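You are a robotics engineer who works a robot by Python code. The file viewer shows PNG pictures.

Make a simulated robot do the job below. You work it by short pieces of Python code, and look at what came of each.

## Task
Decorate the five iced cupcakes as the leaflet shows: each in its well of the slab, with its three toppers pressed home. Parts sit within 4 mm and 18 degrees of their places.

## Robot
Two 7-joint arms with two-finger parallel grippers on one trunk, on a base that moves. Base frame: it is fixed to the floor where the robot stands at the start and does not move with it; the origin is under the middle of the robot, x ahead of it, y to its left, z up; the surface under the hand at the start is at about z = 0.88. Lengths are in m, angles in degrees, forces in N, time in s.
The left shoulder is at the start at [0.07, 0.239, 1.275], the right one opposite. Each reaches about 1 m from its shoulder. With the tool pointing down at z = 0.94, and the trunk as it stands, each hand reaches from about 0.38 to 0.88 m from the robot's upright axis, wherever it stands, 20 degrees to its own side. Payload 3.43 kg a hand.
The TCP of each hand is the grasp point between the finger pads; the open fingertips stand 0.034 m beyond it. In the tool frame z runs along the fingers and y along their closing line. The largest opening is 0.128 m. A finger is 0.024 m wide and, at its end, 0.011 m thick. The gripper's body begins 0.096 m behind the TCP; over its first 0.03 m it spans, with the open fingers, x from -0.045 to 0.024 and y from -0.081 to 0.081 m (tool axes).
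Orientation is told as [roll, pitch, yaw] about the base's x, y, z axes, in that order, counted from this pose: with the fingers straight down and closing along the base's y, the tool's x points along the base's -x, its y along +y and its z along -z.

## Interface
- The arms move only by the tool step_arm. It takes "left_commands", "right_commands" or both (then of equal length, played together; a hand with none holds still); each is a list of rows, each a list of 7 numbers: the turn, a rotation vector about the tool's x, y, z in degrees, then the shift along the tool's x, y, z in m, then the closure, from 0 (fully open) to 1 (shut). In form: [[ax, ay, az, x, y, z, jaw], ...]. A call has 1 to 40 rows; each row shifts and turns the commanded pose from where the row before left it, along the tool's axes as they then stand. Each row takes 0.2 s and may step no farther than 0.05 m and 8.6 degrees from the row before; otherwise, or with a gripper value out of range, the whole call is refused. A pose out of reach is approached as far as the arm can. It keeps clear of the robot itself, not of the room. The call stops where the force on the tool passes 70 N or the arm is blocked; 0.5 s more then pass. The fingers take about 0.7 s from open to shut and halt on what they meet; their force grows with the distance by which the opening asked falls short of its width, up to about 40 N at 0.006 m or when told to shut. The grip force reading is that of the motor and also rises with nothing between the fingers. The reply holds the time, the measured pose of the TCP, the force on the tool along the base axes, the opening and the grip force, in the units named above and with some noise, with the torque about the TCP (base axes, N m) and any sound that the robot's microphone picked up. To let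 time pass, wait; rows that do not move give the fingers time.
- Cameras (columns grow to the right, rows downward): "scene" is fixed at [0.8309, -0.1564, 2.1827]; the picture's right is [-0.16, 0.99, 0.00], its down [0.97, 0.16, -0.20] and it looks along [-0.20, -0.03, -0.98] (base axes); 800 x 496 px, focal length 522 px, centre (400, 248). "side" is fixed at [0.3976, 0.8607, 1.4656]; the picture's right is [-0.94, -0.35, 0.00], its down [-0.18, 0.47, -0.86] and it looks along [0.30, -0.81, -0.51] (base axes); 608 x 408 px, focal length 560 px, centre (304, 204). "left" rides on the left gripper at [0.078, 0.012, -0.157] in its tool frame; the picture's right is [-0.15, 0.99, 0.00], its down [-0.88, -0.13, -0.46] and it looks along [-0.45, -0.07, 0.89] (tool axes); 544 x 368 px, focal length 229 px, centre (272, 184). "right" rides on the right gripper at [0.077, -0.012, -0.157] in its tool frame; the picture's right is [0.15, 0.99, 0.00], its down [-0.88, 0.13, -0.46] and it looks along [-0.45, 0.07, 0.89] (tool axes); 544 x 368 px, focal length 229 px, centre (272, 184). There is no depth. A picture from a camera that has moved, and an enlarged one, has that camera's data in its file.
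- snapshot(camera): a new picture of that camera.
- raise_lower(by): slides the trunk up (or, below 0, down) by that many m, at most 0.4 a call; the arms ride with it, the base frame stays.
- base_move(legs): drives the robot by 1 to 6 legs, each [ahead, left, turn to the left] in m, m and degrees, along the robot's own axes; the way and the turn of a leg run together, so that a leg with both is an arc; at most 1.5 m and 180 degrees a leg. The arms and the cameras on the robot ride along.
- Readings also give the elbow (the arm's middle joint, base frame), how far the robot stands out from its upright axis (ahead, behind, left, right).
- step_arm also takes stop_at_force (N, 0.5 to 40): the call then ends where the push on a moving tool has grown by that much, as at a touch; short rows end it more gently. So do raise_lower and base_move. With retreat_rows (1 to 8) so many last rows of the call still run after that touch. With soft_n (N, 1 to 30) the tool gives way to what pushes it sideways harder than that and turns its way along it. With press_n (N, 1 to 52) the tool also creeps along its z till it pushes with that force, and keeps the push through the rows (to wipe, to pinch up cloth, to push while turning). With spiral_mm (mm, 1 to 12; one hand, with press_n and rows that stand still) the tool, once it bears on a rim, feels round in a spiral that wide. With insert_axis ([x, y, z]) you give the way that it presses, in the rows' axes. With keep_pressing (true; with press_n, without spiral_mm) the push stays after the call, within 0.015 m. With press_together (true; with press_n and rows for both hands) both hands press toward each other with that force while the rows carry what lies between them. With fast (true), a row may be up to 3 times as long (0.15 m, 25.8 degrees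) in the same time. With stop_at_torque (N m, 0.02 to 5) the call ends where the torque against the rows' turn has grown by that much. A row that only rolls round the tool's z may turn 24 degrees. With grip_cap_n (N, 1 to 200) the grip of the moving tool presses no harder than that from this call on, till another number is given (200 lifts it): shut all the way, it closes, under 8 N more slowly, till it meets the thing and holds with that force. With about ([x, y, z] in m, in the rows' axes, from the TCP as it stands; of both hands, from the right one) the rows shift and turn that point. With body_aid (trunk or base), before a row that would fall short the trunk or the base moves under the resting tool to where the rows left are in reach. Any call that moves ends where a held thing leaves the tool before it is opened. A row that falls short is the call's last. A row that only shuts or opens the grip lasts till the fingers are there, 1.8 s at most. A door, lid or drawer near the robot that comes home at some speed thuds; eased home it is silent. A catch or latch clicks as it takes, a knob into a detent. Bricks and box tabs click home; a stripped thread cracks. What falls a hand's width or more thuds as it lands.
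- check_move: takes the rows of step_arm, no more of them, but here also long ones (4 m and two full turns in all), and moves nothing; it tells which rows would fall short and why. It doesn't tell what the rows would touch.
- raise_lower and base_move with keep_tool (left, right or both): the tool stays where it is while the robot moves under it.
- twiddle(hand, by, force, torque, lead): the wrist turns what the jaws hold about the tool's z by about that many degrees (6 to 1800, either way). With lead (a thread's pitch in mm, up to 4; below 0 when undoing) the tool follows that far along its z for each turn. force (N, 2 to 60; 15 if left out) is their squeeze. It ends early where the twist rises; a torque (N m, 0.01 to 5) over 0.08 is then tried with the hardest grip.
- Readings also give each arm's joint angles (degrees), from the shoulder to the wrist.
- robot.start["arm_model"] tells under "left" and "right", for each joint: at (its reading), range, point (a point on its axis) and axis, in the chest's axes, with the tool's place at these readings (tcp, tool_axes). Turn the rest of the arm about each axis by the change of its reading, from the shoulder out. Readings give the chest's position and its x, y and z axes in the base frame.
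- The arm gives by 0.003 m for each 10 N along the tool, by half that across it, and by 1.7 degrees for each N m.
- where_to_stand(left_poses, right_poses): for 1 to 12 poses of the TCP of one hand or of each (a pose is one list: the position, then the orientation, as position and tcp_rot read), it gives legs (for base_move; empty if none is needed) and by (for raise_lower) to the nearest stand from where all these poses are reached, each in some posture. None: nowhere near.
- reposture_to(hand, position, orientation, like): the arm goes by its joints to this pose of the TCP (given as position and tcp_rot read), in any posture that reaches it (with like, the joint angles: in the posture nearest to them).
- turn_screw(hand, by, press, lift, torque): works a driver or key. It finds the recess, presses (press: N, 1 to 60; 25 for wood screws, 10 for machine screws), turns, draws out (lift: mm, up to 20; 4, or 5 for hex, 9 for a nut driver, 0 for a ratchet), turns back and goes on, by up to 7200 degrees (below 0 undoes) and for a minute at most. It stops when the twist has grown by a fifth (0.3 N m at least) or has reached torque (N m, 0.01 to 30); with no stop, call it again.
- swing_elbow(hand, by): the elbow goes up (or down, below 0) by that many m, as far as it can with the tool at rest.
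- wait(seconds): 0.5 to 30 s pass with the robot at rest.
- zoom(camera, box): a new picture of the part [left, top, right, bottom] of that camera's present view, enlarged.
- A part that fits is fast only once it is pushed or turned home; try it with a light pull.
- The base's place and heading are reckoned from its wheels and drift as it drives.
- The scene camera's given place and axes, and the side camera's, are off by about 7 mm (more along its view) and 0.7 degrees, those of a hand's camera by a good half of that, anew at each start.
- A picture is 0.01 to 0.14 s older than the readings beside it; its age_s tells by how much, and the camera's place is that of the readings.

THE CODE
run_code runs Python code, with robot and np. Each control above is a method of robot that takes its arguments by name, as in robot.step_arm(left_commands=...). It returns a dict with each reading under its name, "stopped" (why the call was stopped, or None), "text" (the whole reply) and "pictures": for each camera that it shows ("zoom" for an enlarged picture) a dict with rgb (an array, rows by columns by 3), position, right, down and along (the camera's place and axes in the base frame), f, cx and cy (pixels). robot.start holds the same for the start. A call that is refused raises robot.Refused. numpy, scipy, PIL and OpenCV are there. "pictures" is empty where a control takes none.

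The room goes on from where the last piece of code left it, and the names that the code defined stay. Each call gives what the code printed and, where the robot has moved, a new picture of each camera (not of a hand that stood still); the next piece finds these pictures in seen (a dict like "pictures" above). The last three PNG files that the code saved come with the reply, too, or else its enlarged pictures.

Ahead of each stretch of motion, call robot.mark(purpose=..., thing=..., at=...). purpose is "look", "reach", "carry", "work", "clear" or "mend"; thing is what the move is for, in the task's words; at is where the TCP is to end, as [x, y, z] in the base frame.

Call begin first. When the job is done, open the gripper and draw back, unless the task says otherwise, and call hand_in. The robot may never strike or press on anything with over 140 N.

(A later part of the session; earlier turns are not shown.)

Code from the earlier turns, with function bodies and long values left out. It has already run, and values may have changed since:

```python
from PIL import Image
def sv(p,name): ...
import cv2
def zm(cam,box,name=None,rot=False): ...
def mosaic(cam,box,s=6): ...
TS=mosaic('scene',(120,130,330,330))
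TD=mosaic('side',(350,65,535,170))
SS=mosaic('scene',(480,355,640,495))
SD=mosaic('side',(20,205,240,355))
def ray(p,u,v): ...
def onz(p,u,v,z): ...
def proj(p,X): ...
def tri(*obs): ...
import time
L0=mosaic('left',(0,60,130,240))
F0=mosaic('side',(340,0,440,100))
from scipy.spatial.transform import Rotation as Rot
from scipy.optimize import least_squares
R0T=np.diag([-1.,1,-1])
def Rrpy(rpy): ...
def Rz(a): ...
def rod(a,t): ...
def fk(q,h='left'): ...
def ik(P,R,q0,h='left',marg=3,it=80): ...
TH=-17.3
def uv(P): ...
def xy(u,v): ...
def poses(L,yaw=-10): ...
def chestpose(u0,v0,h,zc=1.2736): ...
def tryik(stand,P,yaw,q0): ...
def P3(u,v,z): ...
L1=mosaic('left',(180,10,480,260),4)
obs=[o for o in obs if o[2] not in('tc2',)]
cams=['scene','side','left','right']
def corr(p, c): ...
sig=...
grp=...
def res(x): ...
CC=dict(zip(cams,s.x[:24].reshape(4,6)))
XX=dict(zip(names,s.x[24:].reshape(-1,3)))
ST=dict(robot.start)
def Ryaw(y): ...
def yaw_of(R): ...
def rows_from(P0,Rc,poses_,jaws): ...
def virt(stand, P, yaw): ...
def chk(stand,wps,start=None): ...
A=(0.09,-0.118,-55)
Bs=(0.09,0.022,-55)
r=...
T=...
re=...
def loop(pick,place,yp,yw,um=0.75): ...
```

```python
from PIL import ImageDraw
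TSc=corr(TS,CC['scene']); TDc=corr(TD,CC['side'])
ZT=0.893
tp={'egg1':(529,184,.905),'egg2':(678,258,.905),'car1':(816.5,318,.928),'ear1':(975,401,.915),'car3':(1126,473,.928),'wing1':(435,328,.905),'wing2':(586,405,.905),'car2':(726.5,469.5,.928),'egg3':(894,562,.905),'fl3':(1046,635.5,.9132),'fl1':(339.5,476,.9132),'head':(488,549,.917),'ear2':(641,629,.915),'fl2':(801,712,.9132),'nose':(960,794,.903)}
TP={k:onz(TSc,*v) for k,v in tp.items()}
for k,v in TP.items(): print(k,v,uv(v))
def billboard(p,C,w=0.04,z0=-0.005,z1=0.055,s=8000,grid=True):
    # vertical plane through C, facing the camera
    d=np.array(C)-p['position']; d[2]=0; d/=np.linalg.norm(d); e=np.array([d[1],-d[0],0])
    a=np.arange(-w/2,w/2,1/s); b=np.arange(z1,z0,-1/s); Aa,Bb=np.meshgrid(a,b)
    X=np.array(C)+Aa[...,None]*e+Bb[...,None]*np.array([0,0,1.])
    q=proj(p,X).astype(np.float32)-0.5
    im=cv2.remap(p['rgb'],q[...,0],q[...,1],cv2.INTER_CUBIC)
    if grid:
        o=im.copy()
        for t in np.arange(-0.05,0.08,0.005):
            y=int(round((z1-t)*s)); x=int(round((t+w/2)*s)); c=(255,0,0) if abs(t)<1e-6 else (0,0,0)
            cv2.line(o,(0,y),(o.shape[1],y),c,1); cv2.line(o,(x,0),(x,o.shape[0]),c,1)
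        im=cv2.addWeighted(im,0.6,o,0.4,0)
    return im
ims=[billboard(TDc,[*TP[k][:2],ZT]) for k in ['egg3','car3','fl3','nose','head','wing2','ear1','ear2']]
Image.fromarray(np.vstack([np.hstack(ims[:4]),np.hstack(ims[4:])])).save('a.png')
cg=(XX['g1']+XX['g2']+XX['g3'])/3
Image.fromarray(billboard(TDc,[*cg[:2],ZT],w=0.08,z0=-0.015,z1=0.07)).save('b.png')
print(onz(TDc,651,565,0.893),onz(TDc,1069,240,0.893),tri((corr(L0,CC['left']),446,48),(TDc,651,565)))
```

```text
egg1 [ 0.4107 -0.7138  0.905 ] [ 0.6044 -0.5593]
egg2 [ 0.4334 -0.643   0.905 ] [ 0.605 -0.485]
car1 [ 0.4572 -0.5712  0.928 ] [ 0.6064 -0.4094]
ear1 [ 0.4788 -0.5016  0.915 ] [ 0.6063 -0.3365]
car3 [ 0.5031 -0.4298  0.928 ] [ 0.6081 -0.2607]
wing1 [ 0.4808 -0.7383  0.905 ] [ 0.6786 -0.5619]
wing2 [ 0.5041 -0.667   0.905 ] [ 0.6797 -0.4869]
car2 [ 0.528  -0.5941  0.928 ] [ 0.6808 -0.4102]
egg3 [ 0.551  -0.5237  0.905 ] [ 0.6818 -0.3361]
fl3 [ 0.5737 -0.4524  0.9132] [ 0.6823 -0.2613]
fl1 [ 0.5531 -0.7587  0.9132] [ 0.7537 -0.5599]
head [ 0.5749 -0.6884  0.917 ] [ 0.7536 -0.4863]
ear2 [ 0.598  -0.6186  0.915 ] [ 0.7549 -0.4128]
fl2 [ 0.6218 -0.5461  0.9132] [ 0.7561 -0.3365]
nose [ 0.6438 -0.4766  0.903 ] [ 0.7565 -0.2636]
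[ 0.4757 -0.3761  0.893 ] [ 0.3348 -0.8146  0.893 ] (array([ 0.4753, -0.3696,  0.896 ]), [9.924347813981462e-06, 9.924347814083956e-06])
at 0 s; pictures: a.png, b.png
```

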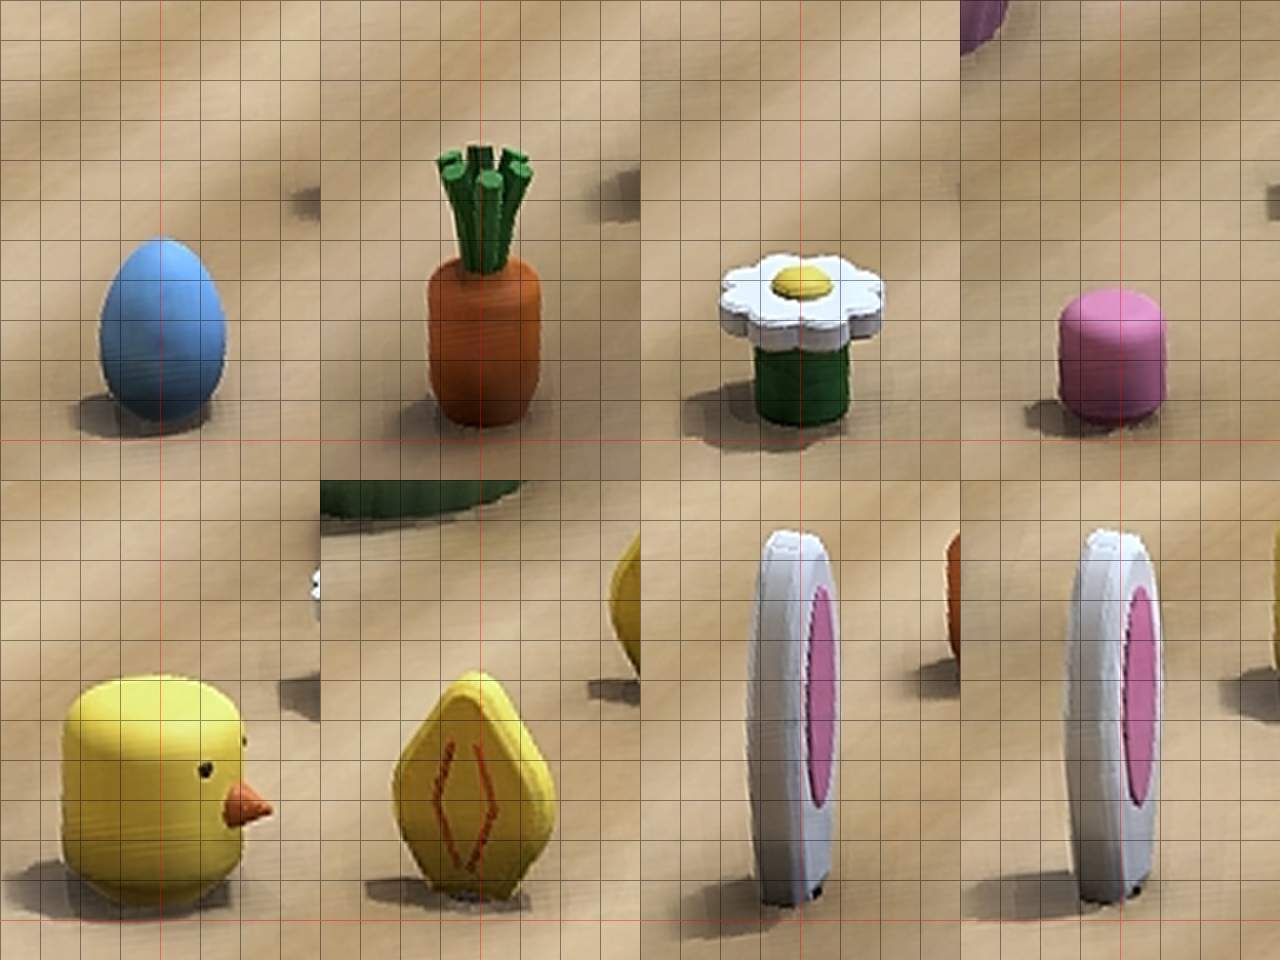

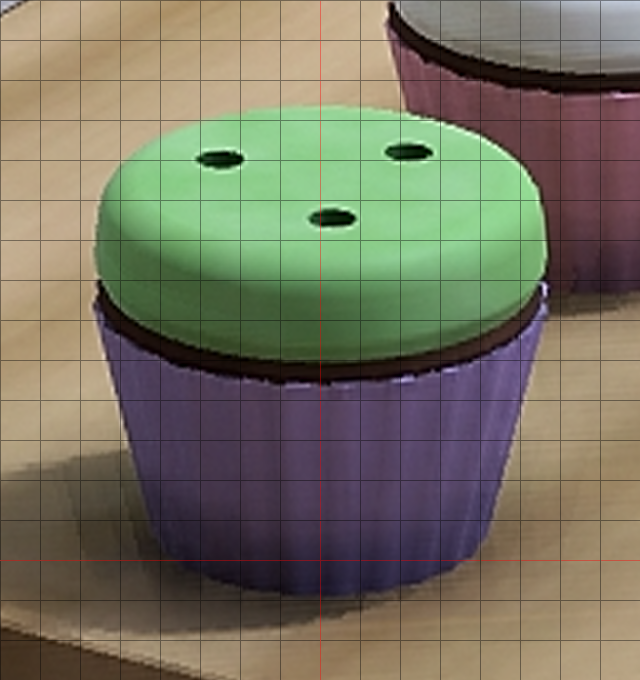

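```python
def upd(r):
    global ST
    ST={**ST,**{k:v for k,v in r.items() if k!='pictures'}}; return r
d=xy(0.10,-0.09); th=TH-55
endp=np.r_[d,0]+Rz(th)@np.array(ST['left_position'])
robot.mark(purpose='reach',thing='pink cupcake',at=[float(a) for a in endp])
r=upd(robot.base_move(legs=[[float(d[0]),float(d[1]),0],[0,0,float(th)]])); print(r['text'])
```

```text
t: 4.3
left_position: [0.2441, -0.6908, 1.2207]
left_tcp_rot: [0.1, 0.1, -71.4]
left_contact_force: [0.3, 0.0, 0.5]
left_ft_torque: [-0.01, -0.05, 0.01]
left_finger_gap: 0.1278
left_grip_force: 0.0
left_joint angles: [106.0, 11.9, -85.0, 85.0, -75.0, 99.4, -105.1]
left_elbow: [0.5053, -0.478, 1.3938]
right_position: [-0.2732, -0.6013, 1.1937]
right_tcp_rot: [0.1, 0.1, -71.4]
right_contact_force: [-0.6, 0.1, 0.5]
right_ft_torque: [0.0, 0.03, -0.05]
right_finger_gap: 0.128
right_grip_force: 0.0
right_joint angles: [48.8, 87.6, -17.2, 129.1, -70.1, 115.0, -135.0]
right_elbow: [-0.5306, -0.4321, 1.2808]
trunk travel left (down, up): [-0.755, 0.185]
robot x, y, heading: [0.0694, -0.1153, -71.5]
stands out: [0.647, 0.299, 0.362, 0.746]
chest position: [0.0668, -0.1214, 1.2742]
chest axes: [[0.3192, -0.9477, -0.0031], [0.9477, 0.3192, 0.0025], [-0.0014, -0.0037, 1.0]]
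at 4 s; pictures: scene, right, left, side
```

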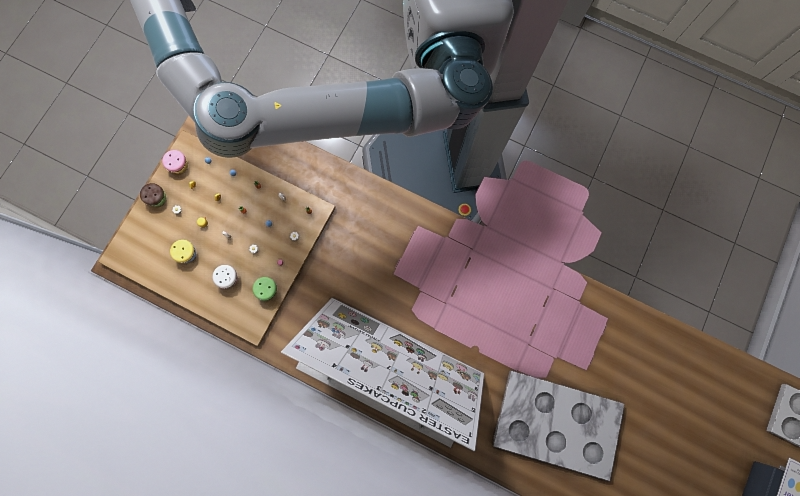

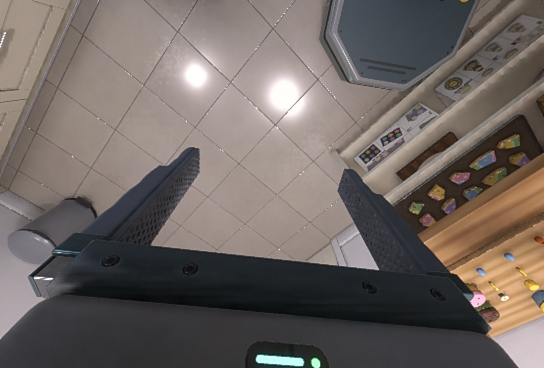

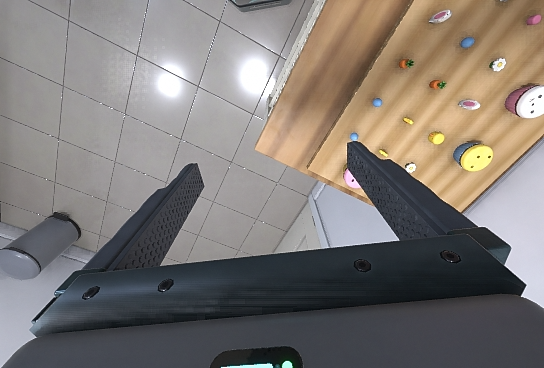

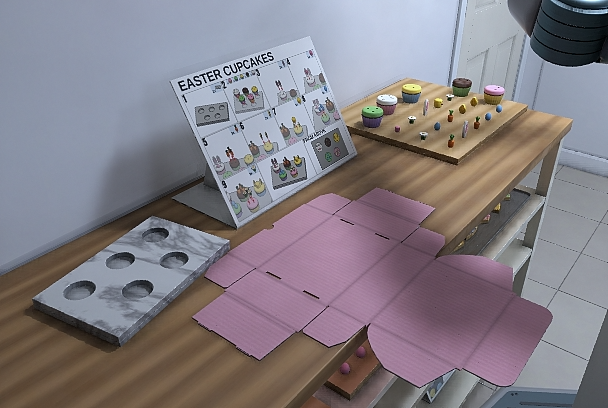

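```python
from scipy.interpolate import BSpline
def bpath(ctrl,n=600):
    ctrl=np.array(ctrl,float); k=min(3,len(ctrl)-1)
    t=np.r_[[0]*k,np.linspace(0,1,len(ctrl)-k+1),[1]*k]
    return BSpline(t,ctrl,k)(np.linspace(0,1,n))
def plan(ctrl,vmax=0.047,acc=0.012,v0=0.0,v1=0.0,ymax=8.2):
    # ctrl rows: x,y,z,yaw,jaw ; gives samples, one a row
    C=bpath(ctrl); d=np.diff(C,axis=0)
    ds=np.maximum(np.maximum(np.linalg.norm(d[:,:3],axis=1),np.abs(d[:,3])/ymax*vmax),1e-9); s=np.r_[0,np.cumsum(ds)]
    v=np.minimum(vmax,np.minimum(np.sqrt(v0**2+2*acc*s),np.sqrt(v1**2+2*acc*(s[-1]-s))))
    t=np.r_[0,np.cumsum(ds/np.maximum((v[1:]+v[:-1])/2,1e-6))]
    n=max(1,int(np.ceil(t[-1]))); ts=np.linspace(0,t[-1],n+1)[1:]
    return np.stack([np.interp(ts,t,C[:,i]) for i in range(C.shape[1])],1)
YAW=ST['left_tcp_rot'][2]; JAW=0.0
def cur():
    P=np.array(ST['left_position']); R=Rrpy(ST['left_tcp_rot']); y=yaw_of(R); y=y+360*round((YAW-y)/360); return P,R,y
def jaw(g): return float(np.clip(1-g/0.128,0,1))
def mkrows(S):
    P,R,y=cur(); E=Rot.from_matrix(R@Ryaw(y).T).as_rotvec(); n=len(S)
    return rows_from(P,R,[(s[:3],Rot.from_rotvec(E*(1-(i+1)/n)).as_matrix()@Ryaw(s[3])) for i,s in enumerate(S)],np.clip(S[:,4],0,1))
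def brief(r):
    print('t',r['t'],'P',r['left_position'],'rot',r['left_tcp_rot'],'F',r['left_contact_force'],'T',r['left_ft_torque'],'gap',r['left_finger_gap'],'grip',r['left_grip_force'],'q',r['left_joint angles'],'stop',r['stopped'])
    known=('t:','left_','right_','trunk','robot x','stands','chest')
    ex=[l for l in r['text'].split('\n') if not l.startswith(known)]
    if ex: print('   ',ex)
def run(S,check=True,**kw):
    global YAW,JAW
    S=np.array(S,float); rows=mkrows(S)
    if check:
        c=robot.check_move(left_commands=rows)
        if 'every row' not in c['text']: raise RuntimeError(c['text'])
    r=upd(robot.step_arm(left_commands=rows,**kw)); YAW=S[-1,3]; JAW=S[-1,4]; brief(r); return r
def go(ctrl,**kw):
    P,R,y=cur(); pk={k:kw.pop(k) for k in ('vmax','acc','v0','v1') if k in kw}
    S=plan([[*P,y,JAW]]+[list(c) for c in ctrl],**pk); return run(S,**kw)
def mark(p,t,at): robot.mark(purpose=p,thing=t,at=[round(float(a),4) for a in at[:3]])
L2=mosaic('left',(385,0,544,185),6); sv(L2,'a.png')
L2c=corr(L2,CC['left'])
for k in ['y1','y2','y3','w1','w2','w3','f1','f2']: print(k,proj(L2c,XX[k]))
```

```text
y1 [ 489.6265 1017.0911]
y2 [527.2687 958.2854]
y3 [592.2189 959.3133]
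w1 [849.4668 694.8426]
w2 [896.1774 603.6299]
w3 [930.4829 665.7058]
f1 [ 131.3915 1018.518 ]
f2 [664.8966 408.4955]
at 4 s; pictures: a.png
```

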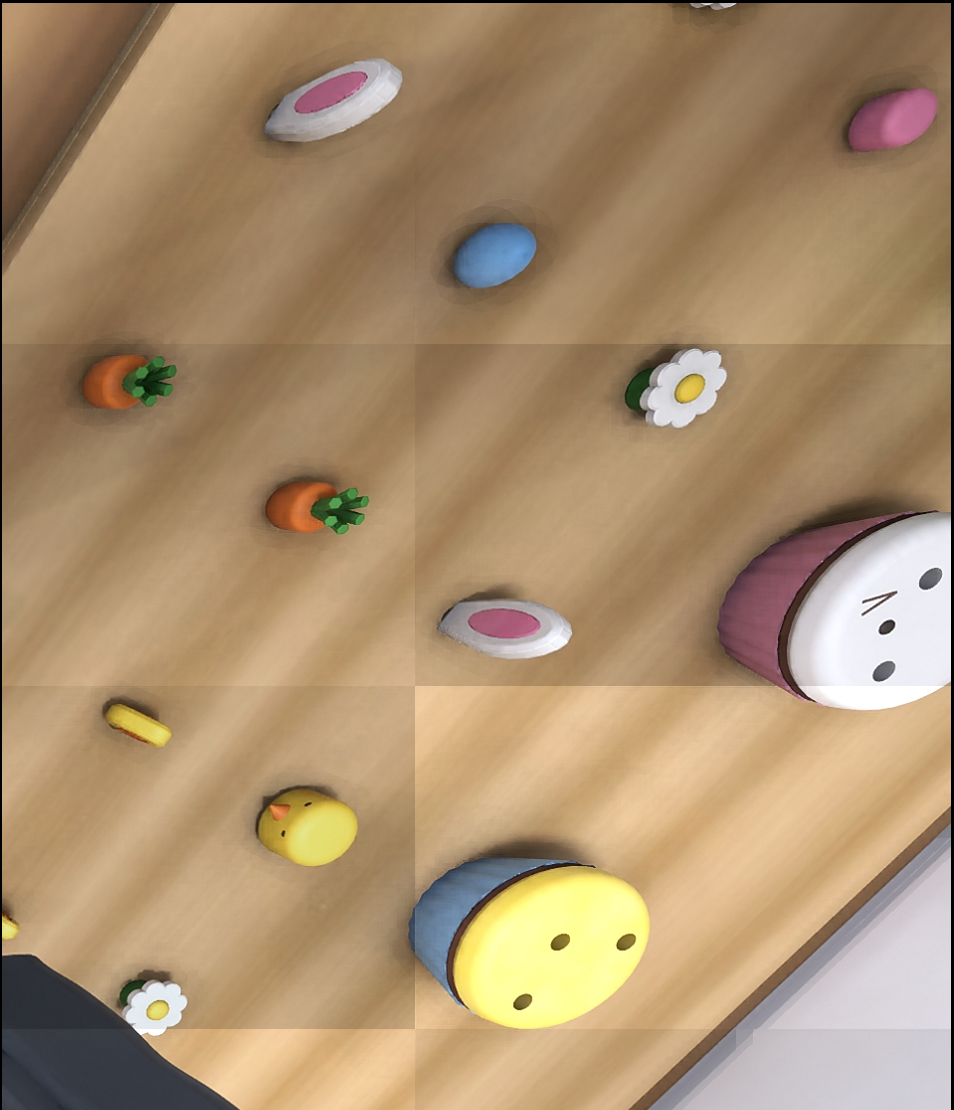

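```python
def meta(p): return {k:v for k,v in p.items() if k!='rgb'}
OBS=[dict(cam=c,p=meta(p),n=n,a=np.array(a,float),st=0,pid=c+'0',s=1.0) for c,p,n,a in obs if not(c=='right' and n=='tc1')]
STAND=1; BASE={0:np.zeros(2),1:np.array(ST['robot x, y, heading'][:2])}; DR={0:np.zeros(3),1:np.zeros(3)}; PN={}
def addobs(cam,p,d,pid,s=1.0):
    for n,a in d.items(): OBS.append(dict(cam=cam,p=meta(p),n=n,a=np.array(a,float),st=STAND,pid=pid,s=s))
def o2w(X,st=None,dr=None):
    st=STAND if st is None else st; dr=DR[st] if dr is None else dr; b=np.r_[BASE[st],0]
    return (np.array(X,float)-b)@Rz(np.degrees(dr[2])).T+b+np.r_[dr[:2],0]
def w2o(X,st=None):
    st=STAND if st is None else st; dr=DR[st]; b=np.r_[BASE[st],0]
    return (np.array(X,float)-b-np.r_[dr[:2],0])@Rz(np.degrees(dr[2]))+b
def yaw_o(y): return y-np.degrees(DR[STAND][2])
def wcam(cam,p,st=None,C=None,dr=None,pn=None):
    st=STAND if st is None else st
    c=(CC[cam] if C is None else C)
    if pn is not None: c=c+pn
    d=corr(p,c)
    if cam in('left','right'):
        dr=DR[st] if dr is None else dr; R=Rz(np.degrees(dr[2]))
        d.update(position=o2w(d['position'],st,dr),right=R@d['right'],down=R@d['down'],along=R@d['along'])
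    return d
from scipy.sparse import lil_matrix
PSIG=np.r_[[np.radians(.05)]*3,[.0003]*3]
def BA(verbose=True):
    global CC,XX,DR,PN
    cnt={}
    for o in OBS: cnt.setdefault(o['n'],[]).append(o)
    nm=sorted(n for n in cnt if len(cnt[n])>=2 or any(n in g for g in grp))
    for n in nm:
        if n not in XX: XX[n]=tri(*[(wcam(o['cam'],o['p'],o['st']),*o['a']) for o in cnt[n]])[0]
    O=[o for o in OBS if o['n'] in nm]; sts=[s for s in DR if s>0]; pids=sorted({o['pid'] for o in O if o['cam'] in('left','right')})
    ix={n:i for i,n in enumerate(nm)}; G=[[ix[n] for n in g if n in ix] for g in grp]
    n1=24+3*len(sts); n2=n1+6*len(pids)
    byp={}
    for o in O: byp.setdefault((o['cam'],o['pid'],o['st']),[]).append(o)
    pre=[]
    for (cam,pid,st),L in byp.items():
        p0=L[0]['p']; ab=np.array([((o['a'][0]-o['p']['cx'])/o['p']['f'],(o['a'][1]-o['p']['cy'])/o['p']['f']) for o in L]); w=np.array([o['p']['f']/o['s'] for o in L])
        p0={**p0,'f':1.0,'cx':0,'cy':0}; pre.append((cam,pid,st,p0,ab,w,[ix[o['n']] for o in L],L))
    def f(x):
        C=dict(zip(cams,x[:24].reshape(4,6))); D={0:np.zeros(3),**dict(zip(sts,x[24:n1].reshape(-1,3)))}; N=dict(zip(pids,x[n1:n2].reshape(-1,6))); X=x[n2:].reshape(-1,3); r=[]
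        for cam,pid,st,p0,ab,w,ii,L in pre:
            r.append(((proj(wcam(cam,p0,st,C[cam],D[st],N.get(pid)),X[ii])-ab)*w[:,None]).ravel())
        for c in cams: r.append(C[c]/sig[c]*0.7)
        for s_ in sts: r.append(D[s_]/0.03)
        for p_ in pids: r.append(N[p_]/PSIG)
        for g in G:
            if len(g)>1: z=X[g,2]; r.append((z-z.mean())/0.0003)
        return np.concatenate(r)
    x0=np.r_[np.concatenate([CC[c] for c in cams]),np.concatenate([DR[s_] for s_ in sts]),np.concatenate([PN.get(p_,np.zeros(6)) for p_ in pids]),np.concatenate([XX[n] for n in nm])]
    x=x0
    for it in range(5):
        r0=f(x); J=np.stack([(f(x+1e-6*e)-r0)/1e-6 for e in np.eye(len(x))],1) if it in(0,2) else J
        w=np.ones(len(r0)); m=2*len(O); w[:m]=1/np.sqrt(np.maximum(1,np.abs(r0[:m])/2.0)) if it>0 else 1
        Hh=(J*w[:,None]).T@(J*w[:,None])+np.eye(len(x))*1e-2; x=x-np.linalg.solve(Hh,(J*w[:,None]).T@(r0*w))
    sd=np.sqrt(np.diag(np.linalg.inv(Hh))); r0=f(x)
    CC=dict(zip(cams,x[:24].reshape(4,6))); DR.update(dict(zip(sts,x[24:n1].reshape(-1,3)))); PN=dict(zip(pids,x[n1:n2].reshape(-1,6))); XX.update(dict(zip(nm,x[n2:].reshape(-1,3))))
    if verbose:
        print('left',np.degrees(CC['left'][:3]),CC['left'][3:]*1e3,'+-',np.degrees(sd[12:15]),sd[15:18]*1e3)
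        for i,s_ in enumerate(sts): print('drift',s_,DR[s_][:2]*1e3,np.degrees(DR[s_][2]),'+-',sd[24+3*i:26+3*i]*1e3,np.degrees(sd[26+3*i]))
        LL=[o for q in pre for o in q[7]]; e=r0[:2*len(LL)].reshape(-1,2)
        print('rms',e.std().round(2),[(o['pid'],o['n'],a.round(1).tolist()) for o,a in zip(LL,e) if np.abs(a).max()>2.5])
        print('pic noise',{k:(np.degrees(v[:3]).round(2).tolist(),(v[3:]*1e3).round(1).tolist()) for k,v in PN.items() if np.abs(v/PSIG).max()>1.5})
addobs('left',L2,{'y1':(522.5,1001.5),'y2':(560,942),'y3':(626,942),'w1':(884,671.5),'w2':(930.5,579),'f1':(157.5,1010),'f2':(689.5,388.5)},'L2')
BA()
cp=w2o((XX['pink1']+XX['pink2']+XX['pink3'])/3); print(cp)
mark('reach','pink cupcake',[*cp[:2],0.952])
P,R,y=cur()
r=go([[0.33,-0.76,1.20,-10,0.2],[*cp[:2],1.10,70,jaw(.08)],[*cp[:2],1.01,70,jaw(.08)]])
print('err',np.array(r['left_position'])-[*cp[:2],1.01])
```

```text
left [-0.0453 -0.0232 -0.2283] [0.3062 0.5897 6.1486] +- [0.1318 0.1064 0.1792] [2.9144 2.858  3.4081]
drift 1 [4.2413 5.7299] -1.1113253234993443 +- [4.8774 5.4237] 0.1847426317762585
rms 0.29 []
pic noise {}
[ 0.4427 -0.7833  0.9434]
t 10.1 P [0.4431, -0.781, 1.0107] rot [0.1, -0.1, 70.0] F [0.8, 1.2, 0.6] T [-0.05, 0.0, 0.01] gap 0.0804 grip 0.1 q [92.8, 19.7, -100.7, 64.8, -83.5, 82.4, 5.8] stop None
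    ["left joints allow a turn about the tool's z of: [170.0, -170.0]"]
err [0.0004 0.0023 0.0007]
at 10 s; pictures: scene, left, side
```

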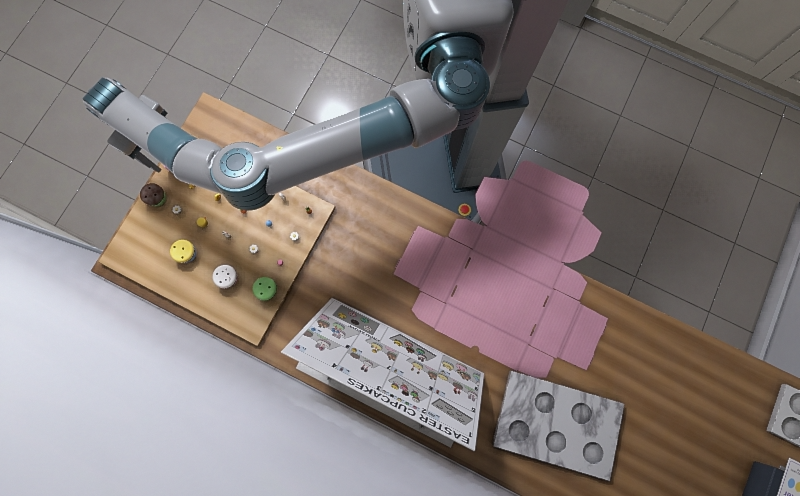

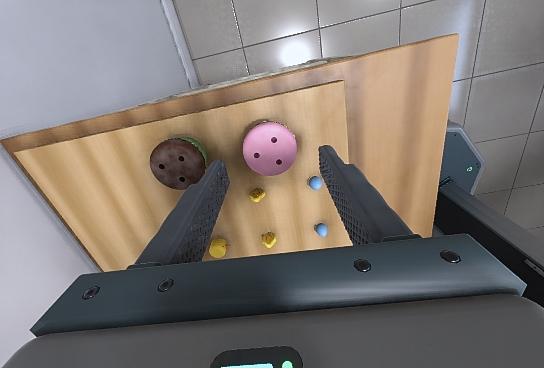

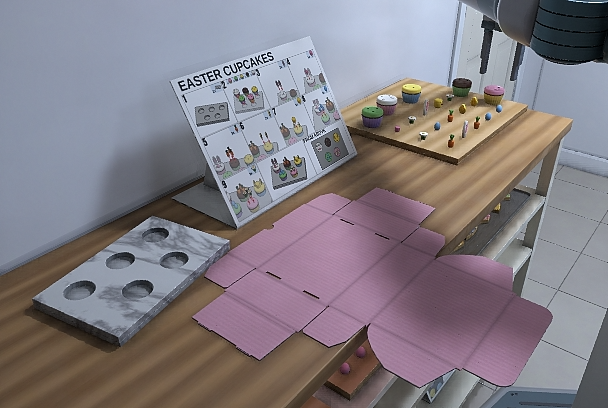

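```python
SZ={'side':(608,408),'scene':(800,496),'left':(544,368),'right':(544,368)}
LAST={}
def zoomat(cam,X,s=6):
    # X in world frame
    if cam=='left':
        P,R,y=cur(); b=robot.start['pictures']['left']; R0_=Rrpy(robot.start['left_tcp_rot']); P0=np.array(robot.start['left_position'])
        M=R@R0_.T; base={**meta(b),'position':P+M@(b['position']-P0),'right':M@b['right'],'down':M@b['down'],'along':M@b['along']}
    else: base=meta(robot.start['pictures'][cam])
    u,v=proj(wcam(cam,base),X); W,H=SZ[cam]; w,h=int(W/s),int(H/s)
    l=int(np.clip(round(u-w/2),0,W-w)); t=int(np.clip(round(v-h/2),0,H-h))
    return robot.zoom(camera=cam,box=[l,t,l+w,t+h])['pictures']['zoom']
def blob(p,uv0,rad,search=1.6):
    g=p['rgb'].astype(np.float32).max(2); g=cv2.GaussianBlur(g,(0,0),0.7); H,W=g.shape
    Y,Xg=np.mgrid[:H,:W]+0.5; c=np.array(uv0,float)
    d=np.hypot(Xg-c[0],Y-c[1]); gb=cv2.GaussianBlur(g,(0,0),rad*0.45); m=d<search*rad
    if not m.any(): return None
    i=np.argmin(np.where(m,gb,1e9)); c=np.array([Xg.ravel()[i],Y.ravel()[i]])
    for it in range(3):
        d=np.hypot(Xg-c[0],Y-c[1]); bg=np.median(g[(d>1.35*rad)&(d<1.7*rad)]); fg=np.percentile(g[d<0.6*rad],60)
        if bg-fg<8: return None
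        w=np.clip(((bg-g)/(bg-fg)-0.3)/0.4,0,1)*(d<1.45*rad)
        n,lab=cv2.connectedComponents((w>0).astype(np.uint8)); l=lab[int(np.clip(c[1],0,H-1)),int(np.clip(c[0],0,W-1))]
        if l==0: return None
        w=w*(lab==l); c=np.array([(w*Xg).sum(),(w*Y).sum()])/w.sum()
    return c,np.sqrt(w.sum()/np.pi)
def holes(cam,names,pid=None,search=2.5,add=True,ref=None):
    X=np.array([XX[n] if ref is None else ref[n] for n in names]); p=zoomat(cam,X.mean(0)); w=wcam(cam,p); out={}; im=p['rgb'].copy()
    for n,x in zip(names,X):
        q=proj(w,x); rad=0.003*p['f']/((x-w['position'])@w['along']); b=blob(p,q,rad,search)
        if b is None: print(n,'not found'); continue
        out[n]=b[0]; print(cam,n,'off px',(b[0]-q).round(1),'r',round(b[1]/rad*3,2),'at',onz(w,*b[0],x[2]))
        cv2.drawMarker(im,tuple(int(a) for a in b[0]),(255,0,0),cv2.MARKER_CROSS,8,1)
    if add: addobs(cam,p,out,pid or cam+str(ST['t']))
    LAST['im']=im; LAST['p']=p; return out,p,im
o1,p1,i1=holes('left',['pink1','pink2','pink3'],search=3.5); o2,p2,i2=holes('left',['br1','br2','br3'],search=3.5)
Image.fromarray(np.hstack([i1,i2])).save('a.png')
F1=mosaic('left',(185,130,365,215),6); sv(F1,'b.png')
F2=mosaic('side',(465,20,535,90),6); sv(F2,'c.png')
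def tool2w(t):
    P,R,y=cur(); return o2w(P+R@np.array(t))
g=ST['left_finger_gap']/2
for sx in(1,-1):
  for sy in (1,-1): print(sx,sy,proj(wcam('left',F1),tool2w([.012*sx,g*sy,.034])),proj(wcam('side',F2),tool2w([.012*sx,g*sy,.034])))
```

```text
left pink1 off px [-10.3  33.2] r 2.94 at [ 0.4279 -0.7901  0.9434]
left pink2 off px [-10.2  29.1] r 2.74 at [ 0.4348 -0.7676  0.9434]
left pink3 off px [-8.1 30.7] r 2.87 at [ 0.451  -0.7848  0.9434]
left br1 off px [-2.7 31.2] r 2.87 at [ 0.5197 -0.8193  0.9434]
left br2 off px [-2.3 27.9] r 2.75 at [ 0.5342 -0.8006  0.9435]
left br3 off px [-0.9 29.9] r 2.88 at [ 0.5432 -0.8226  0.9435]
1 1 [797.7376  74.7213] [282.0458 352.7954]
1 -1 [233.5688 153.1014] [122.0901 317.3413]
-1 1 [806.507  231.8226] [259.7694 364.7726]
-1 -1 [271.7009 301.8646] [ 98.9165 328.6319]
at 10 s; pictures: a.png, b.png, c.png
```

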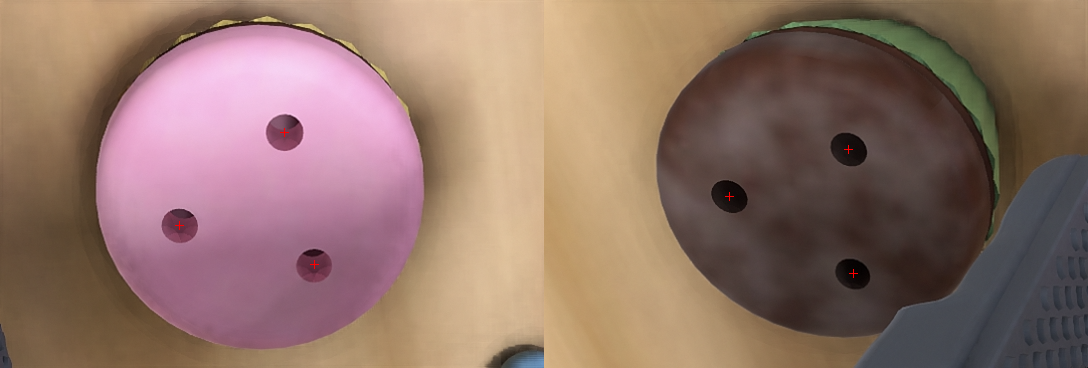

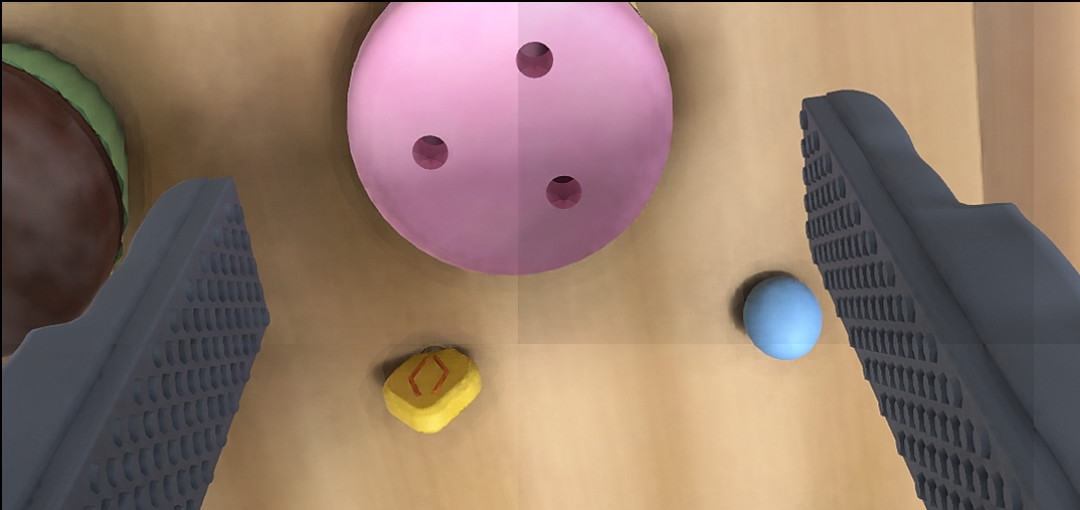

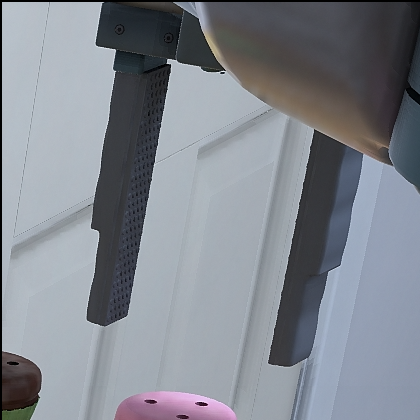

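```python
TOBS=[]
def addtool(cam,p,L,s=2.0,state=None):
    S_=state or ST; P=np.array(S_['left_position']); R=Rrpy(S_['left_tcp_rot']); g=S_['left_finger_gap']/2
    for (sx,sy),a in L: TOBS.append(dict(cam=cam,p=meta(p),P=P,R=R,sx=sx,sy=sy,g=g,a=np.array(a,float),st=STAND if state is None else 0,s=s))
FD=np.array([0.0115,0.0005,0.034])
def BA(verbose=True):
    global CC,XX,DR,PN,FD
    cnt={}
    for o in OBS: cnt.setdefault(o['n'],[]).append(o)
    nm=sorted(n for n in cnt if len(cnt[n])>=2)
    for n in nm:
        if n not in XX: XX[n]=tri(*[(wcam(o['cam'],o['p'],o['st']),*o['a']) for o in cnt[n]])[0]
    O=[o for o in OBS if o['n'] in nm]; sts=[s for s in DR if s>0]; pids=sorted({o['pid'] for o in O if o['cam'] in('left','right')})
    ix={n:i for i,n in enumerate(nm)}; G=[[ix[n] for n in g if n in ix] for g in grp]
    n1=24+3*len(sts); n2=n1+6*len(pids)
    byp={}
    for o in O: byp.setdefault((o['cam'],o['pid'],o['st']),[]).append(o)
    pre=[]
    for (cam,pid,st),L in byp.items():
        p0=L[0]['p']; ab=np.array([((o['a'][0]-o['p']['cx'])/o['p']['f'],(o['a'][1]-o['p']['cy'])/o['p']['f']) for o in L]); w=np.array([o['p']['f']/o['s'] for o in L])
        p0={**p0,'f':1.0,'cx':0,'cy':0}; pre.append((cam,pid,st,p0,ab,w,[ix[o['n']] for o in L],L))
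    def f(x):
        C=dict(zip(cams,x[:24].reshape(4,6))); D={0:np.zeros(3),**dict(zip(sts,x[24:n1].reshape(-1,3)))}; N=dict(zip(pids,x[n1:n2].reshape(-1,6))); X=x[n2:-3].reshape(-1,3); fd=x[-3:]; r=[]
        for cam,pid,st,p0,ab,w,ii,L in pre:
            r.append(((proj(wcam(cam,p0,st,C[cam],D[st],N.get(pid)),X[ii])-ab)*w[:,None]).ravel())
        for o in TOBS:
            Xw=o2w(o['P']+o['R']@np.array([o['sx']*fd[0],o['sy']*(o['g']+fd[1]),fd[2]]),o['st'],D[o['st']])
            r.append((proj(wcam(o['cam'],o['p'],o['st'],C[o['cam']],D[o['st']]),Xw)-o['a'])/o['s'])
        for c in cams: r.append(C[c]/sig[c]*0.7)
        for s_ in sts: r.append(D[s_]/0.03)
        for p_ in pids: r.append(N[p_]/PSIG)
        for g in G:
            if len(g)>1: z=X[g,2]; r.append((z-z.mean())/0.0003)
        r.append((fd-[0.0115,0.0005,0.034])/0.0006)
        return np.concatenate(r)
    x=np.r_[np.concatenate([CC[c] for c in cams]),np.concatenate([DR[s_] for s_ in sts]),np.concatenate([PN.get(p_,np.zeros(6)) for p_ in pids]),np.concatenate([XX[n] for n in nm]),FD]
    m=2*len(O)+2*len(TOBS)
    for it in range(6):
        r0=f(x)
        if it==0: J=np.stack([(f(x+1e-6*e)-r0)/1e-6 for e in np.eye(len(x))],1)
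        w=np.ones(len(r0))
        if it>0: w[:m]=1/np.sqrt(np.maximum(1,np.abs(r0[:m])/2.0))
        Hh=(J*w[:,None]).T@(J*w[:,None])+np.eye(len(x))*1e-2; x=x-np.linalg.solve(Hh,(J*w[:,None]).T@(r0*w))
    sd=np.sqrt(np.diag(np.linalg.inv(Hh))); r0=f(x)
    CC=dict(zip(cams,x[:24].reshape(4,6))); DR.update(dict(zip(sts,x[24:n1].reshape(-1,3)))); PN=dict(zip(pids,x[n1:n2].reshape(-1,6))); XX.update(dict(zip(nm,x[n2:-3].reshape(-1,3)))); FD=x[-3:]
    if verbose:
        print('left',np.degrees(CC['left'][:3]),CC['left'][3:]*1e3,'+-',np.degrees(sd[12:15]),sd[15:18]*1e3,'FD',FD)
        for i,s_ in enumerate(sts): print('drift',s_,DR[s_][:2]*1e3,np.degrees(DR[s_][2]),'+-',sd[24+3*i:26+3*i]*1e3,np.degrees(sd[26+3*i]))
        LL=[o for q in pre for o in q[7]]; e=r0[:2*len(LL)].reshape(-1,2)
        print('rms',e.std().round(2),[(o['pid'],o['n'],a.round(1).tolist()) for o,a in zip(LL,e) if np.abs(a).max()>2.5],'tool',np.abs(r0[2*len(LL):m]).max().round(1))
        print('pic noise',{k:(np.degrees(v[:3]).round(2).tolist(),(v[3:]*1e3).round(1).tolist()) for k,v in PN.items() if np.abs(v/PSIG).max()>1.5})
addtool('left',F1,[((1,1),(803,98)),((1,-1),(233,178)),((-1,-1),(270,322))],2.0)
addtool('side',F2,[((-1,-1),(105,326)),((1,-1),(128,313)),((-1,1),(269,363))],1.5)
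addtool('side',F0,[((-1,-1),(239,390)),((1,-1),(322,398))],3,state=robot.start)
addtool('left',L1,[((1,1),(668.5,531)),((-1,1),(668,628)),((1,-1),(68,613)),((-1,-1),(98,700))],1.5,state=robot.start)
t0=time.time(); BA(); print(time.time()-t0)
for k in ['pink1','pink2','pink3','wp','wy','f1']: print(k,XX[k],w2o(XX[k]))
print(ST['left_position'])
```

```text
left [-0.1106  0.0982 -0.2678] [ 0.0291 -1.575   4.7341] +- [0.0892 0.0628 0.0912] [0.2549 0.4493 0.8881] FD [0.0112 0.0007 0.034 ]
drift 1 [1.4253 2.1225] -1.182156482996451 +- [2.1012 2.1374] 0.1235695207376231
rms 0.31 [] tool 5.9
pic noise {}
0.2789187431335449
pink1 [ 0.423  -0.7959  0.9424] [ 0.4356 -0.7906  0.9424]
pink2 [ 0.4299 -0.7732  0.9424] [ 0.4421 -0.7678  0.9424]
pink3 [ 0.4462 -0.7905  0.9424] [ 0.4587 -0.7847  0.9424]
wp [0.8758 0.2159 0.9004] [0.8674 0.2303 0.9004]
wy [0.9495 0.1617 0.9004] [0.9422 0.1777 0.9004]
f1 [ 0.5518 -0.7591  0.9141] [ 0.5636 -0.7512  0.9141]
[0.4431, -0.781, 1.0107]
at 10 s; pictures: none, as the robot has not moved
```

```python
def tres():
    for o in TOBS:
        Xw=o2w(o['P']+o['R']@np.array([o['sx']*FD[0],o['sy']*(o['g']+FD[1]),FD[2]]),o['st'])
        print(o['cam'],o['st'],o['sx'],o['sy'],(proj(wcam(o['cam'],o['p'],o['st']),Xw)-o['a']).round(1))
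tres()
def tri_pose(names):
    X=np.array([XX[n] for n in names]); c=X.mean(0); a=np.angle(np.sum(((X[:,0]-c[0])+1j*(X[:,1]-c[1]))**3))/3
    return c,np.degrees(a),np.linalg.norm(X[:,:2]-c[:2],axis=1)
c,a,rr=tri_pose(['pink1','pink2','pink3']); print(c,a,rr)
cp=w2o(c); ZG=0.954
mark('reach','pink cupcake',[*cp[:2],ZG])
P,R,y=cur()
S=plan([[*P,y,JAW],[*cp[:2],0.985,70,JAW],[*cp[:2],ZG,70,jaw(0.072)]])
S=np.vstack([S,[*cp[:2],ZG,70,1.0]])
r=run(S,grip_cap_n=8)
```

```text
left 1 1 1 [-2.6 -2.3]
left 1 1 -1 [-2.  -4.4]
left 1 -1 -1 [ -3.9 -11.8]
side 1 -1 -1 [ 0.5 -0.7]
side 1 1 -1 [-1.   1.9]
side 1 -1 1 [-0.3 -0.9]
side 0 -1 -1 [ 2.2 -0.5]
side 0 1 -1 [-5.2 -0.1]
left 0 1 1 [1.1 2.3]
left 0 -1 1 [0.8 2.5]
left 0 1 -1 [2.9 1.5]
left 0 -1 -1 [1.  3.9]
[ 0.4331 -0.7865  0.9424] -16.91543860613416 [0.0137 0.0137 0.0138]
t 12.9 P [0.4458, -0.781, 0.9538] rot [-0.2, -0.2, 69.9] F [-0.1, 0.1, -0.4] T [0.0, 0.05, 0.01] gap 0.0567 grip 9.8 q [88.7, 19.2, -102.1, 63.4, -85.7, 78.2, 5.2] stop None
    ["left joints allow a turn about the tool's z of: [170.0, -170.0]"]
at 13 s; pictures: scene, left, side
```

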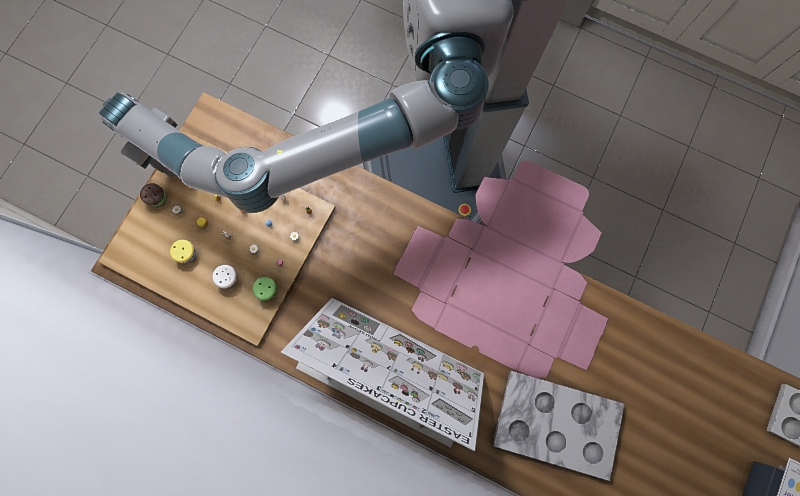

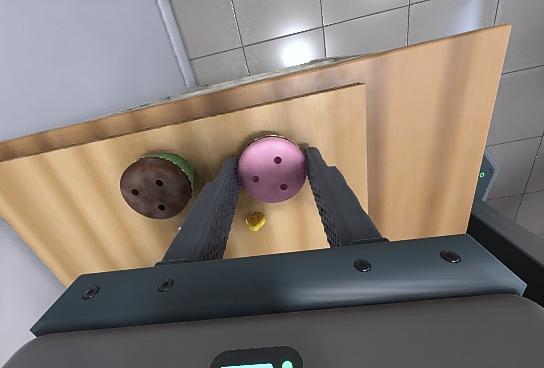

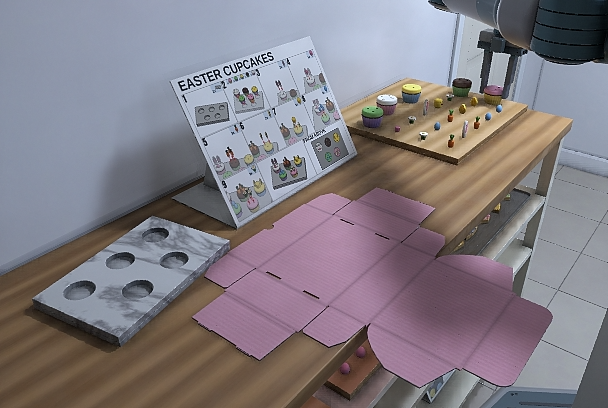

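```python
TOBS.pop(2)
holes('left',['br1','br2','br3'])
def inhand(names,ztool,ref_t=None):
    P,R,y=cur()
    ref={n:(XX[n] if ref_t is None else tool2w(ref_t[n])) for n in names}
    o,p,im=holes('left',names,add=False,ref=ref,search=2.0); w=corr(p,CC['left']); out={}
    for n,a in o.items():
        o_,d_=ray(w,*a); o_=R.T@(o_-P); d_=R.T@d_; out[n]=o_+d_*(ztool-o_[2])/d_[2]
    return out
IH=inhand(['pink1','pink2','pink3'],ST['left_position'][2]-0.9424); print(IH,np.mean(list(IH.values()),0))
def W(u,v,z): return w2o(P3(u,v,z))
def sweep_to_slab(Pt,yaw,zh,j,zt=1.11,um=0.76):
    P,R,y=cur(); 
    return [[*P[:2],P[2]+0.06,y,JAW],[*P[:2],zt,y,j],[*W(um,-0.15,zt),(2*y+yaw)/3,j],[*W(um,0.25,zt),(y+2*yaw)/3,j],[*Pt[:2],zt,yaw,j],[*Pt[:2],zh+0.04,yaw,j],[*Pt[:2],zh,yaw,j]]
wp=w2o(XX['wp']); mark('carry','pink cupcake',[*wp[:2],0.946])
r=go(sweep_to_slab(wp,79.9,0.995,1.0))
```

```text
left br1 off px [-0.1 -0. ] r 2.84 at [ 0.5152 -0.8252  0.9424]
left br2 off px [ 0.3 -1.3] r 2.71 at [ 0.5297 -0.8066  0.9425]
left br3 off px [ 1.2 -0.5] r 2.83 at [ 0.5386 -0.8285  0.9424]
left pink1 off px [-0.6  1.2] r 3.05 at [ 0.4231 -0.7958  0.9424]
left pink2 off px [-2.4 -8. ] r 2.04 at [ 0.4297 -0.7744  0.9424]
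left pink3 off px [-3.6 -9.1] r 2.21 at [ 0.446  -0.7919  0.9424]
{'pink1': array([0.0124, 0.0063, 0.0114]), 'pink2': array([-0.0098,  0.0079,  0.0114]), 'pink3': array([ 0.0005, -0.0136,  0.0114])} [0.001  0.0002 0.0114]
t 20.3 P [0.8656, 0.2322, 0.9851] rot [0.2, 0.2, 80.0] F [0.2, 0.2, -0.1] T [0.01, -0.02, 0.02] gap 0.0567 grip 9.7 q [95.5, 136.3, -96.2, 76.0, -93.0, 87.0, -88.6] stop None
    ["left joints allow a turn about the tool's z of: [80.0, -260.0]"]
at 20 s; pictures: scene, left, side, 316_zoom.png, 317_zoom.png
```

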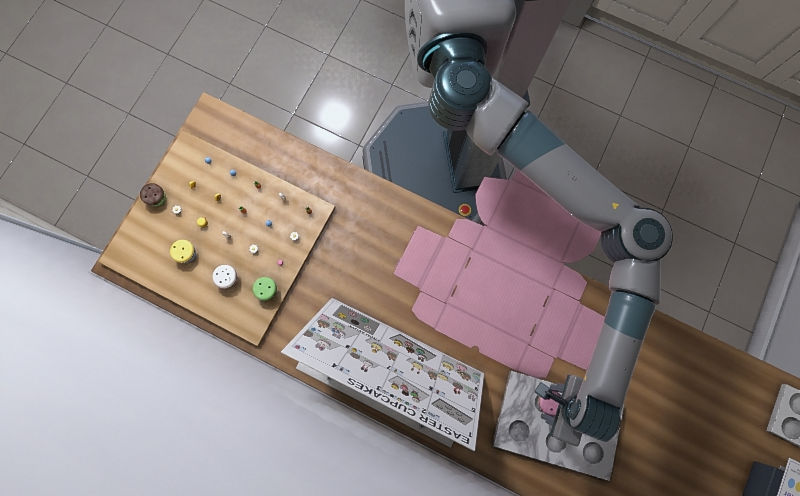

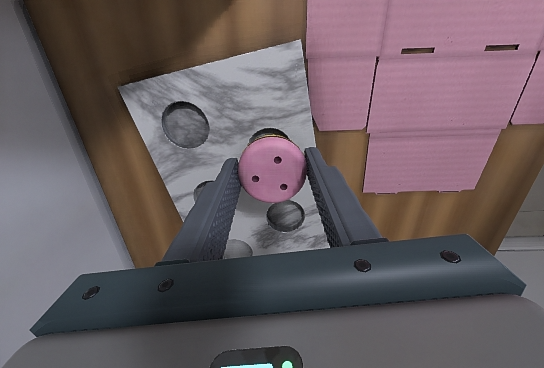

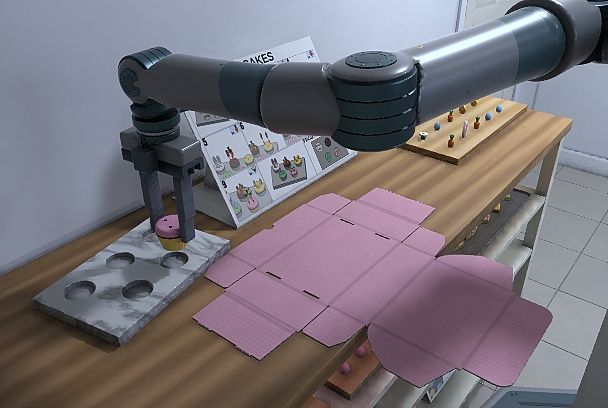

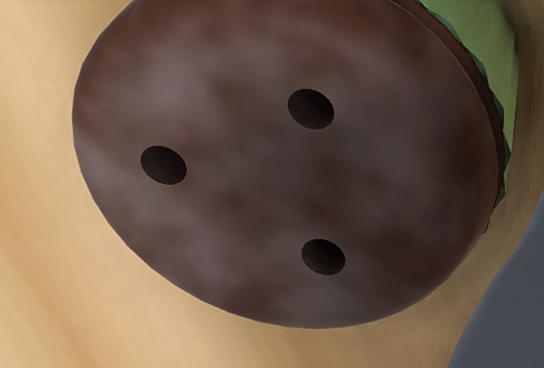

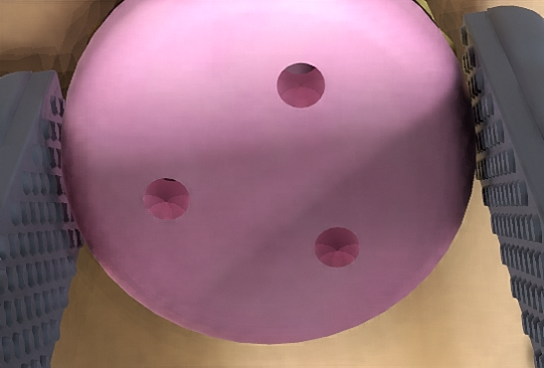

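```python
print(r['text'])
s_=robot.snapshot(camera='left'); print(s_['text'],s_.keys()); print(meta(s_['pictures']['left'])); print(meta(r['pictures']['left']))
from scipy.ndimage import map_coordinates
def circfit(cam,p,C,r0,win=0.004,sign=0,ang=(0,360),fixr=False,iters=(1,0.4),chan=None,w=None):
    w=w or wcam(cam,p); g=p['rgb'].astype(np.float32)
    g=cv2.GaussianBlur(g,(0,0),0.8); C=np.array(C,float); r=r0
    th=np.radians(np.arange(ang[0],ang[1],3.)); dirs=np.stack([np.cos(th),np.sin(th),0*th],1)
    def prof(C,rs):
        X=C+dirs[:,None,:]*rs[None,:,None]; q=proj(w,X)-0.5
        I=np.stack([map_coordinates(g[...,k],[q[...,1],q[...,0]],order=1,cval=np.nan) for k in range(3)],-1)
        d=np.gradient(I,axis=1); 
        return np.nan_to_num(np.linalg.norm(d,axis=2) if sign==0 else np.maximum(0,sign*d.sum(2)))
    # coarse search of the centre
    st=0.0001; rs=np.arange(max(st,r-win*1.5-0.0003),r+win*1.5+0.0003,st); E=prof(C,rs); E=np.minimum(E/(np.percentile(E.max(1),40)+1e-6),1); best=(-1,)
    for dx in np.arange(-win,win+1e-9,0.00015):
        for dy in np.arange(-win,win+1e-9,0.00015):
            b=dirs[:,0]*dx+dirs[:,1]*dy; rr=b+np.sqrt(np.maximum(r*r-(dx*dx+dy*dy-b*b),0))
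            sc_=E[np.arange(len(th)),np.clip(((rr-rs[0])/st).round().astype(int),0,len(rs)-1)].sum()
            if sc_>best[0]: best=(sc_,dx,dy)
    C[:2]+=best[1:]
    for wn in (0.0007,0.0004):
        rs=r+np.arange(-wn,wn+1e-9,0.00004); E=prof(C,rs); i=E.argmax(1); ok=(i>0)&(i<len(rs)-1)&(E.max(1)>0.3*np.median(E.max(1)))
        pts=(C+dirs*rs[i][:,None])[ok,:2]
        s=least_squares(lambda x:np.r_[np.linalg.norm(pts-x[:2],axis=1)-x[2],(x[2]-r0)*(30 if fixr else 0.01)]/0.0001,[*C[:2],r],loss='cauchy',x_scale=1e-4)
        C[:2]=s.x[:2]; r=s.x[2]
    inl=(np.abs(s.fun[:-1])<2).sum()/len(th); im=p['rgb'].copy()
    for q in proj(w,C+dirs[::3]*r): cv2.circle(im,(int(q[0]),int(q[1])),1,(0,255,0) if p['rgb'][...,0].mean()>p['rgb'][...,1].mean()*1.1 else (255,0,0),-1)
    return C,r,inl,proj(w,C),im
M3=mosaic('left',(110,30,330,250),5); sv(M3,'a.png')
ims=[]
for n in ['wy','wg']:
    p=zoomat('left',XX[n],5); C,rr,inl,q,im=circfit('left',p,XX[n],0.025,win=0.005); print(n,C-XX[n],rr,inl); ims.append(im)
Image.fromarray(np.hstack(ims)).save('b.png')
for n in ['wy','wg','wp','wb','ww']:
    C,rr,inl,q,im=circfit('scene',SS,XX[n],0.025,win=0.002); print(n,'scene',C-XX[n],rr,inl,q)
    C,rr,inl,q,im=circfit('side',SD,XX[n],0.025,win=0.002); print(n,'side',C-XX[n],rr,inl,q)
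```

```text
t: 20.3
left_position: [0.8656, 0.2322, 0.9851]
left_tcp_rot: [0.2, 0.2, 80.0]
left_contact_force: [0.2, 0.2, -0.1]
left_ft_torque: [0.01, -0.02, 0.02]
left_finger_gap: 0.0567
left_grip_force: 9.7
left_joint angles: [95.5, 136.3, -96.2, 76.0, -93.0, 87.0, -88.6]
left_elbow: [0.5293, 0.2674, 1.2454]
right_position: [-0.2717, -0.5994, 1.1958]
right_tcp_rot: [0.1, 0.0, -71.3]
right_contact_force: [-0.3, 0.8, -0.5]
right_ft_torque: [0.0, 0.0, -0.01]
right_finger_gap: 0.128
right_grip_force: 0.0
right_joint angles: [46.7, 87.1, -15.5, 128.7, -70.7, 115.2, -135.3]
right_elbow: [-0.524, -0.4387, 1.2758]
left joints allow a turn about the tool's z of: [80.0, -260.0]
trunk travel left (down, up): [-0.755, 0.185]
robot x, y, heading: [0.0694, -0.1153, -71.4]
stands out: [0.407, 0.299, 0.934, 0.742]
chest position: [0.0697, -0.116, 1.2751]
chest axes: [[0.3203, -0.9473, -0.0002], [0.9473, 0.3203, -0.0004], [0.0005, 0.0, 1.0]]
taken dict_keys(['stopped', 'text', 'taken', 'pictures'])
{'position': array([0.8415, 0.1587, 1.1449]), 'right': array([-0.9491,  0.315 ,  0.004 ]), 'down': array([0.2828, 0.8464, 0.4511]), 'along': array([ 0.1387,  0.4294, -0.8924]), 'f': 229.4, 'cx': 272.0, 'cy': 184.0, 'age_s': 0.091}
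Traceback (most recent call last):
  File "code26", line 2, in <module>
    s_=robot.snapshot(camera='left'); print(s_['text'],s_.keys()); print(meta(s_['pictures']['left'])); print(meta(r['pictures']['left']))
                                                                                                                   ~~~~~~~~~~~~~^^^^^^^^
KeyError: 'left'
at 20 s; pictures: none, as the robot has not moved
```

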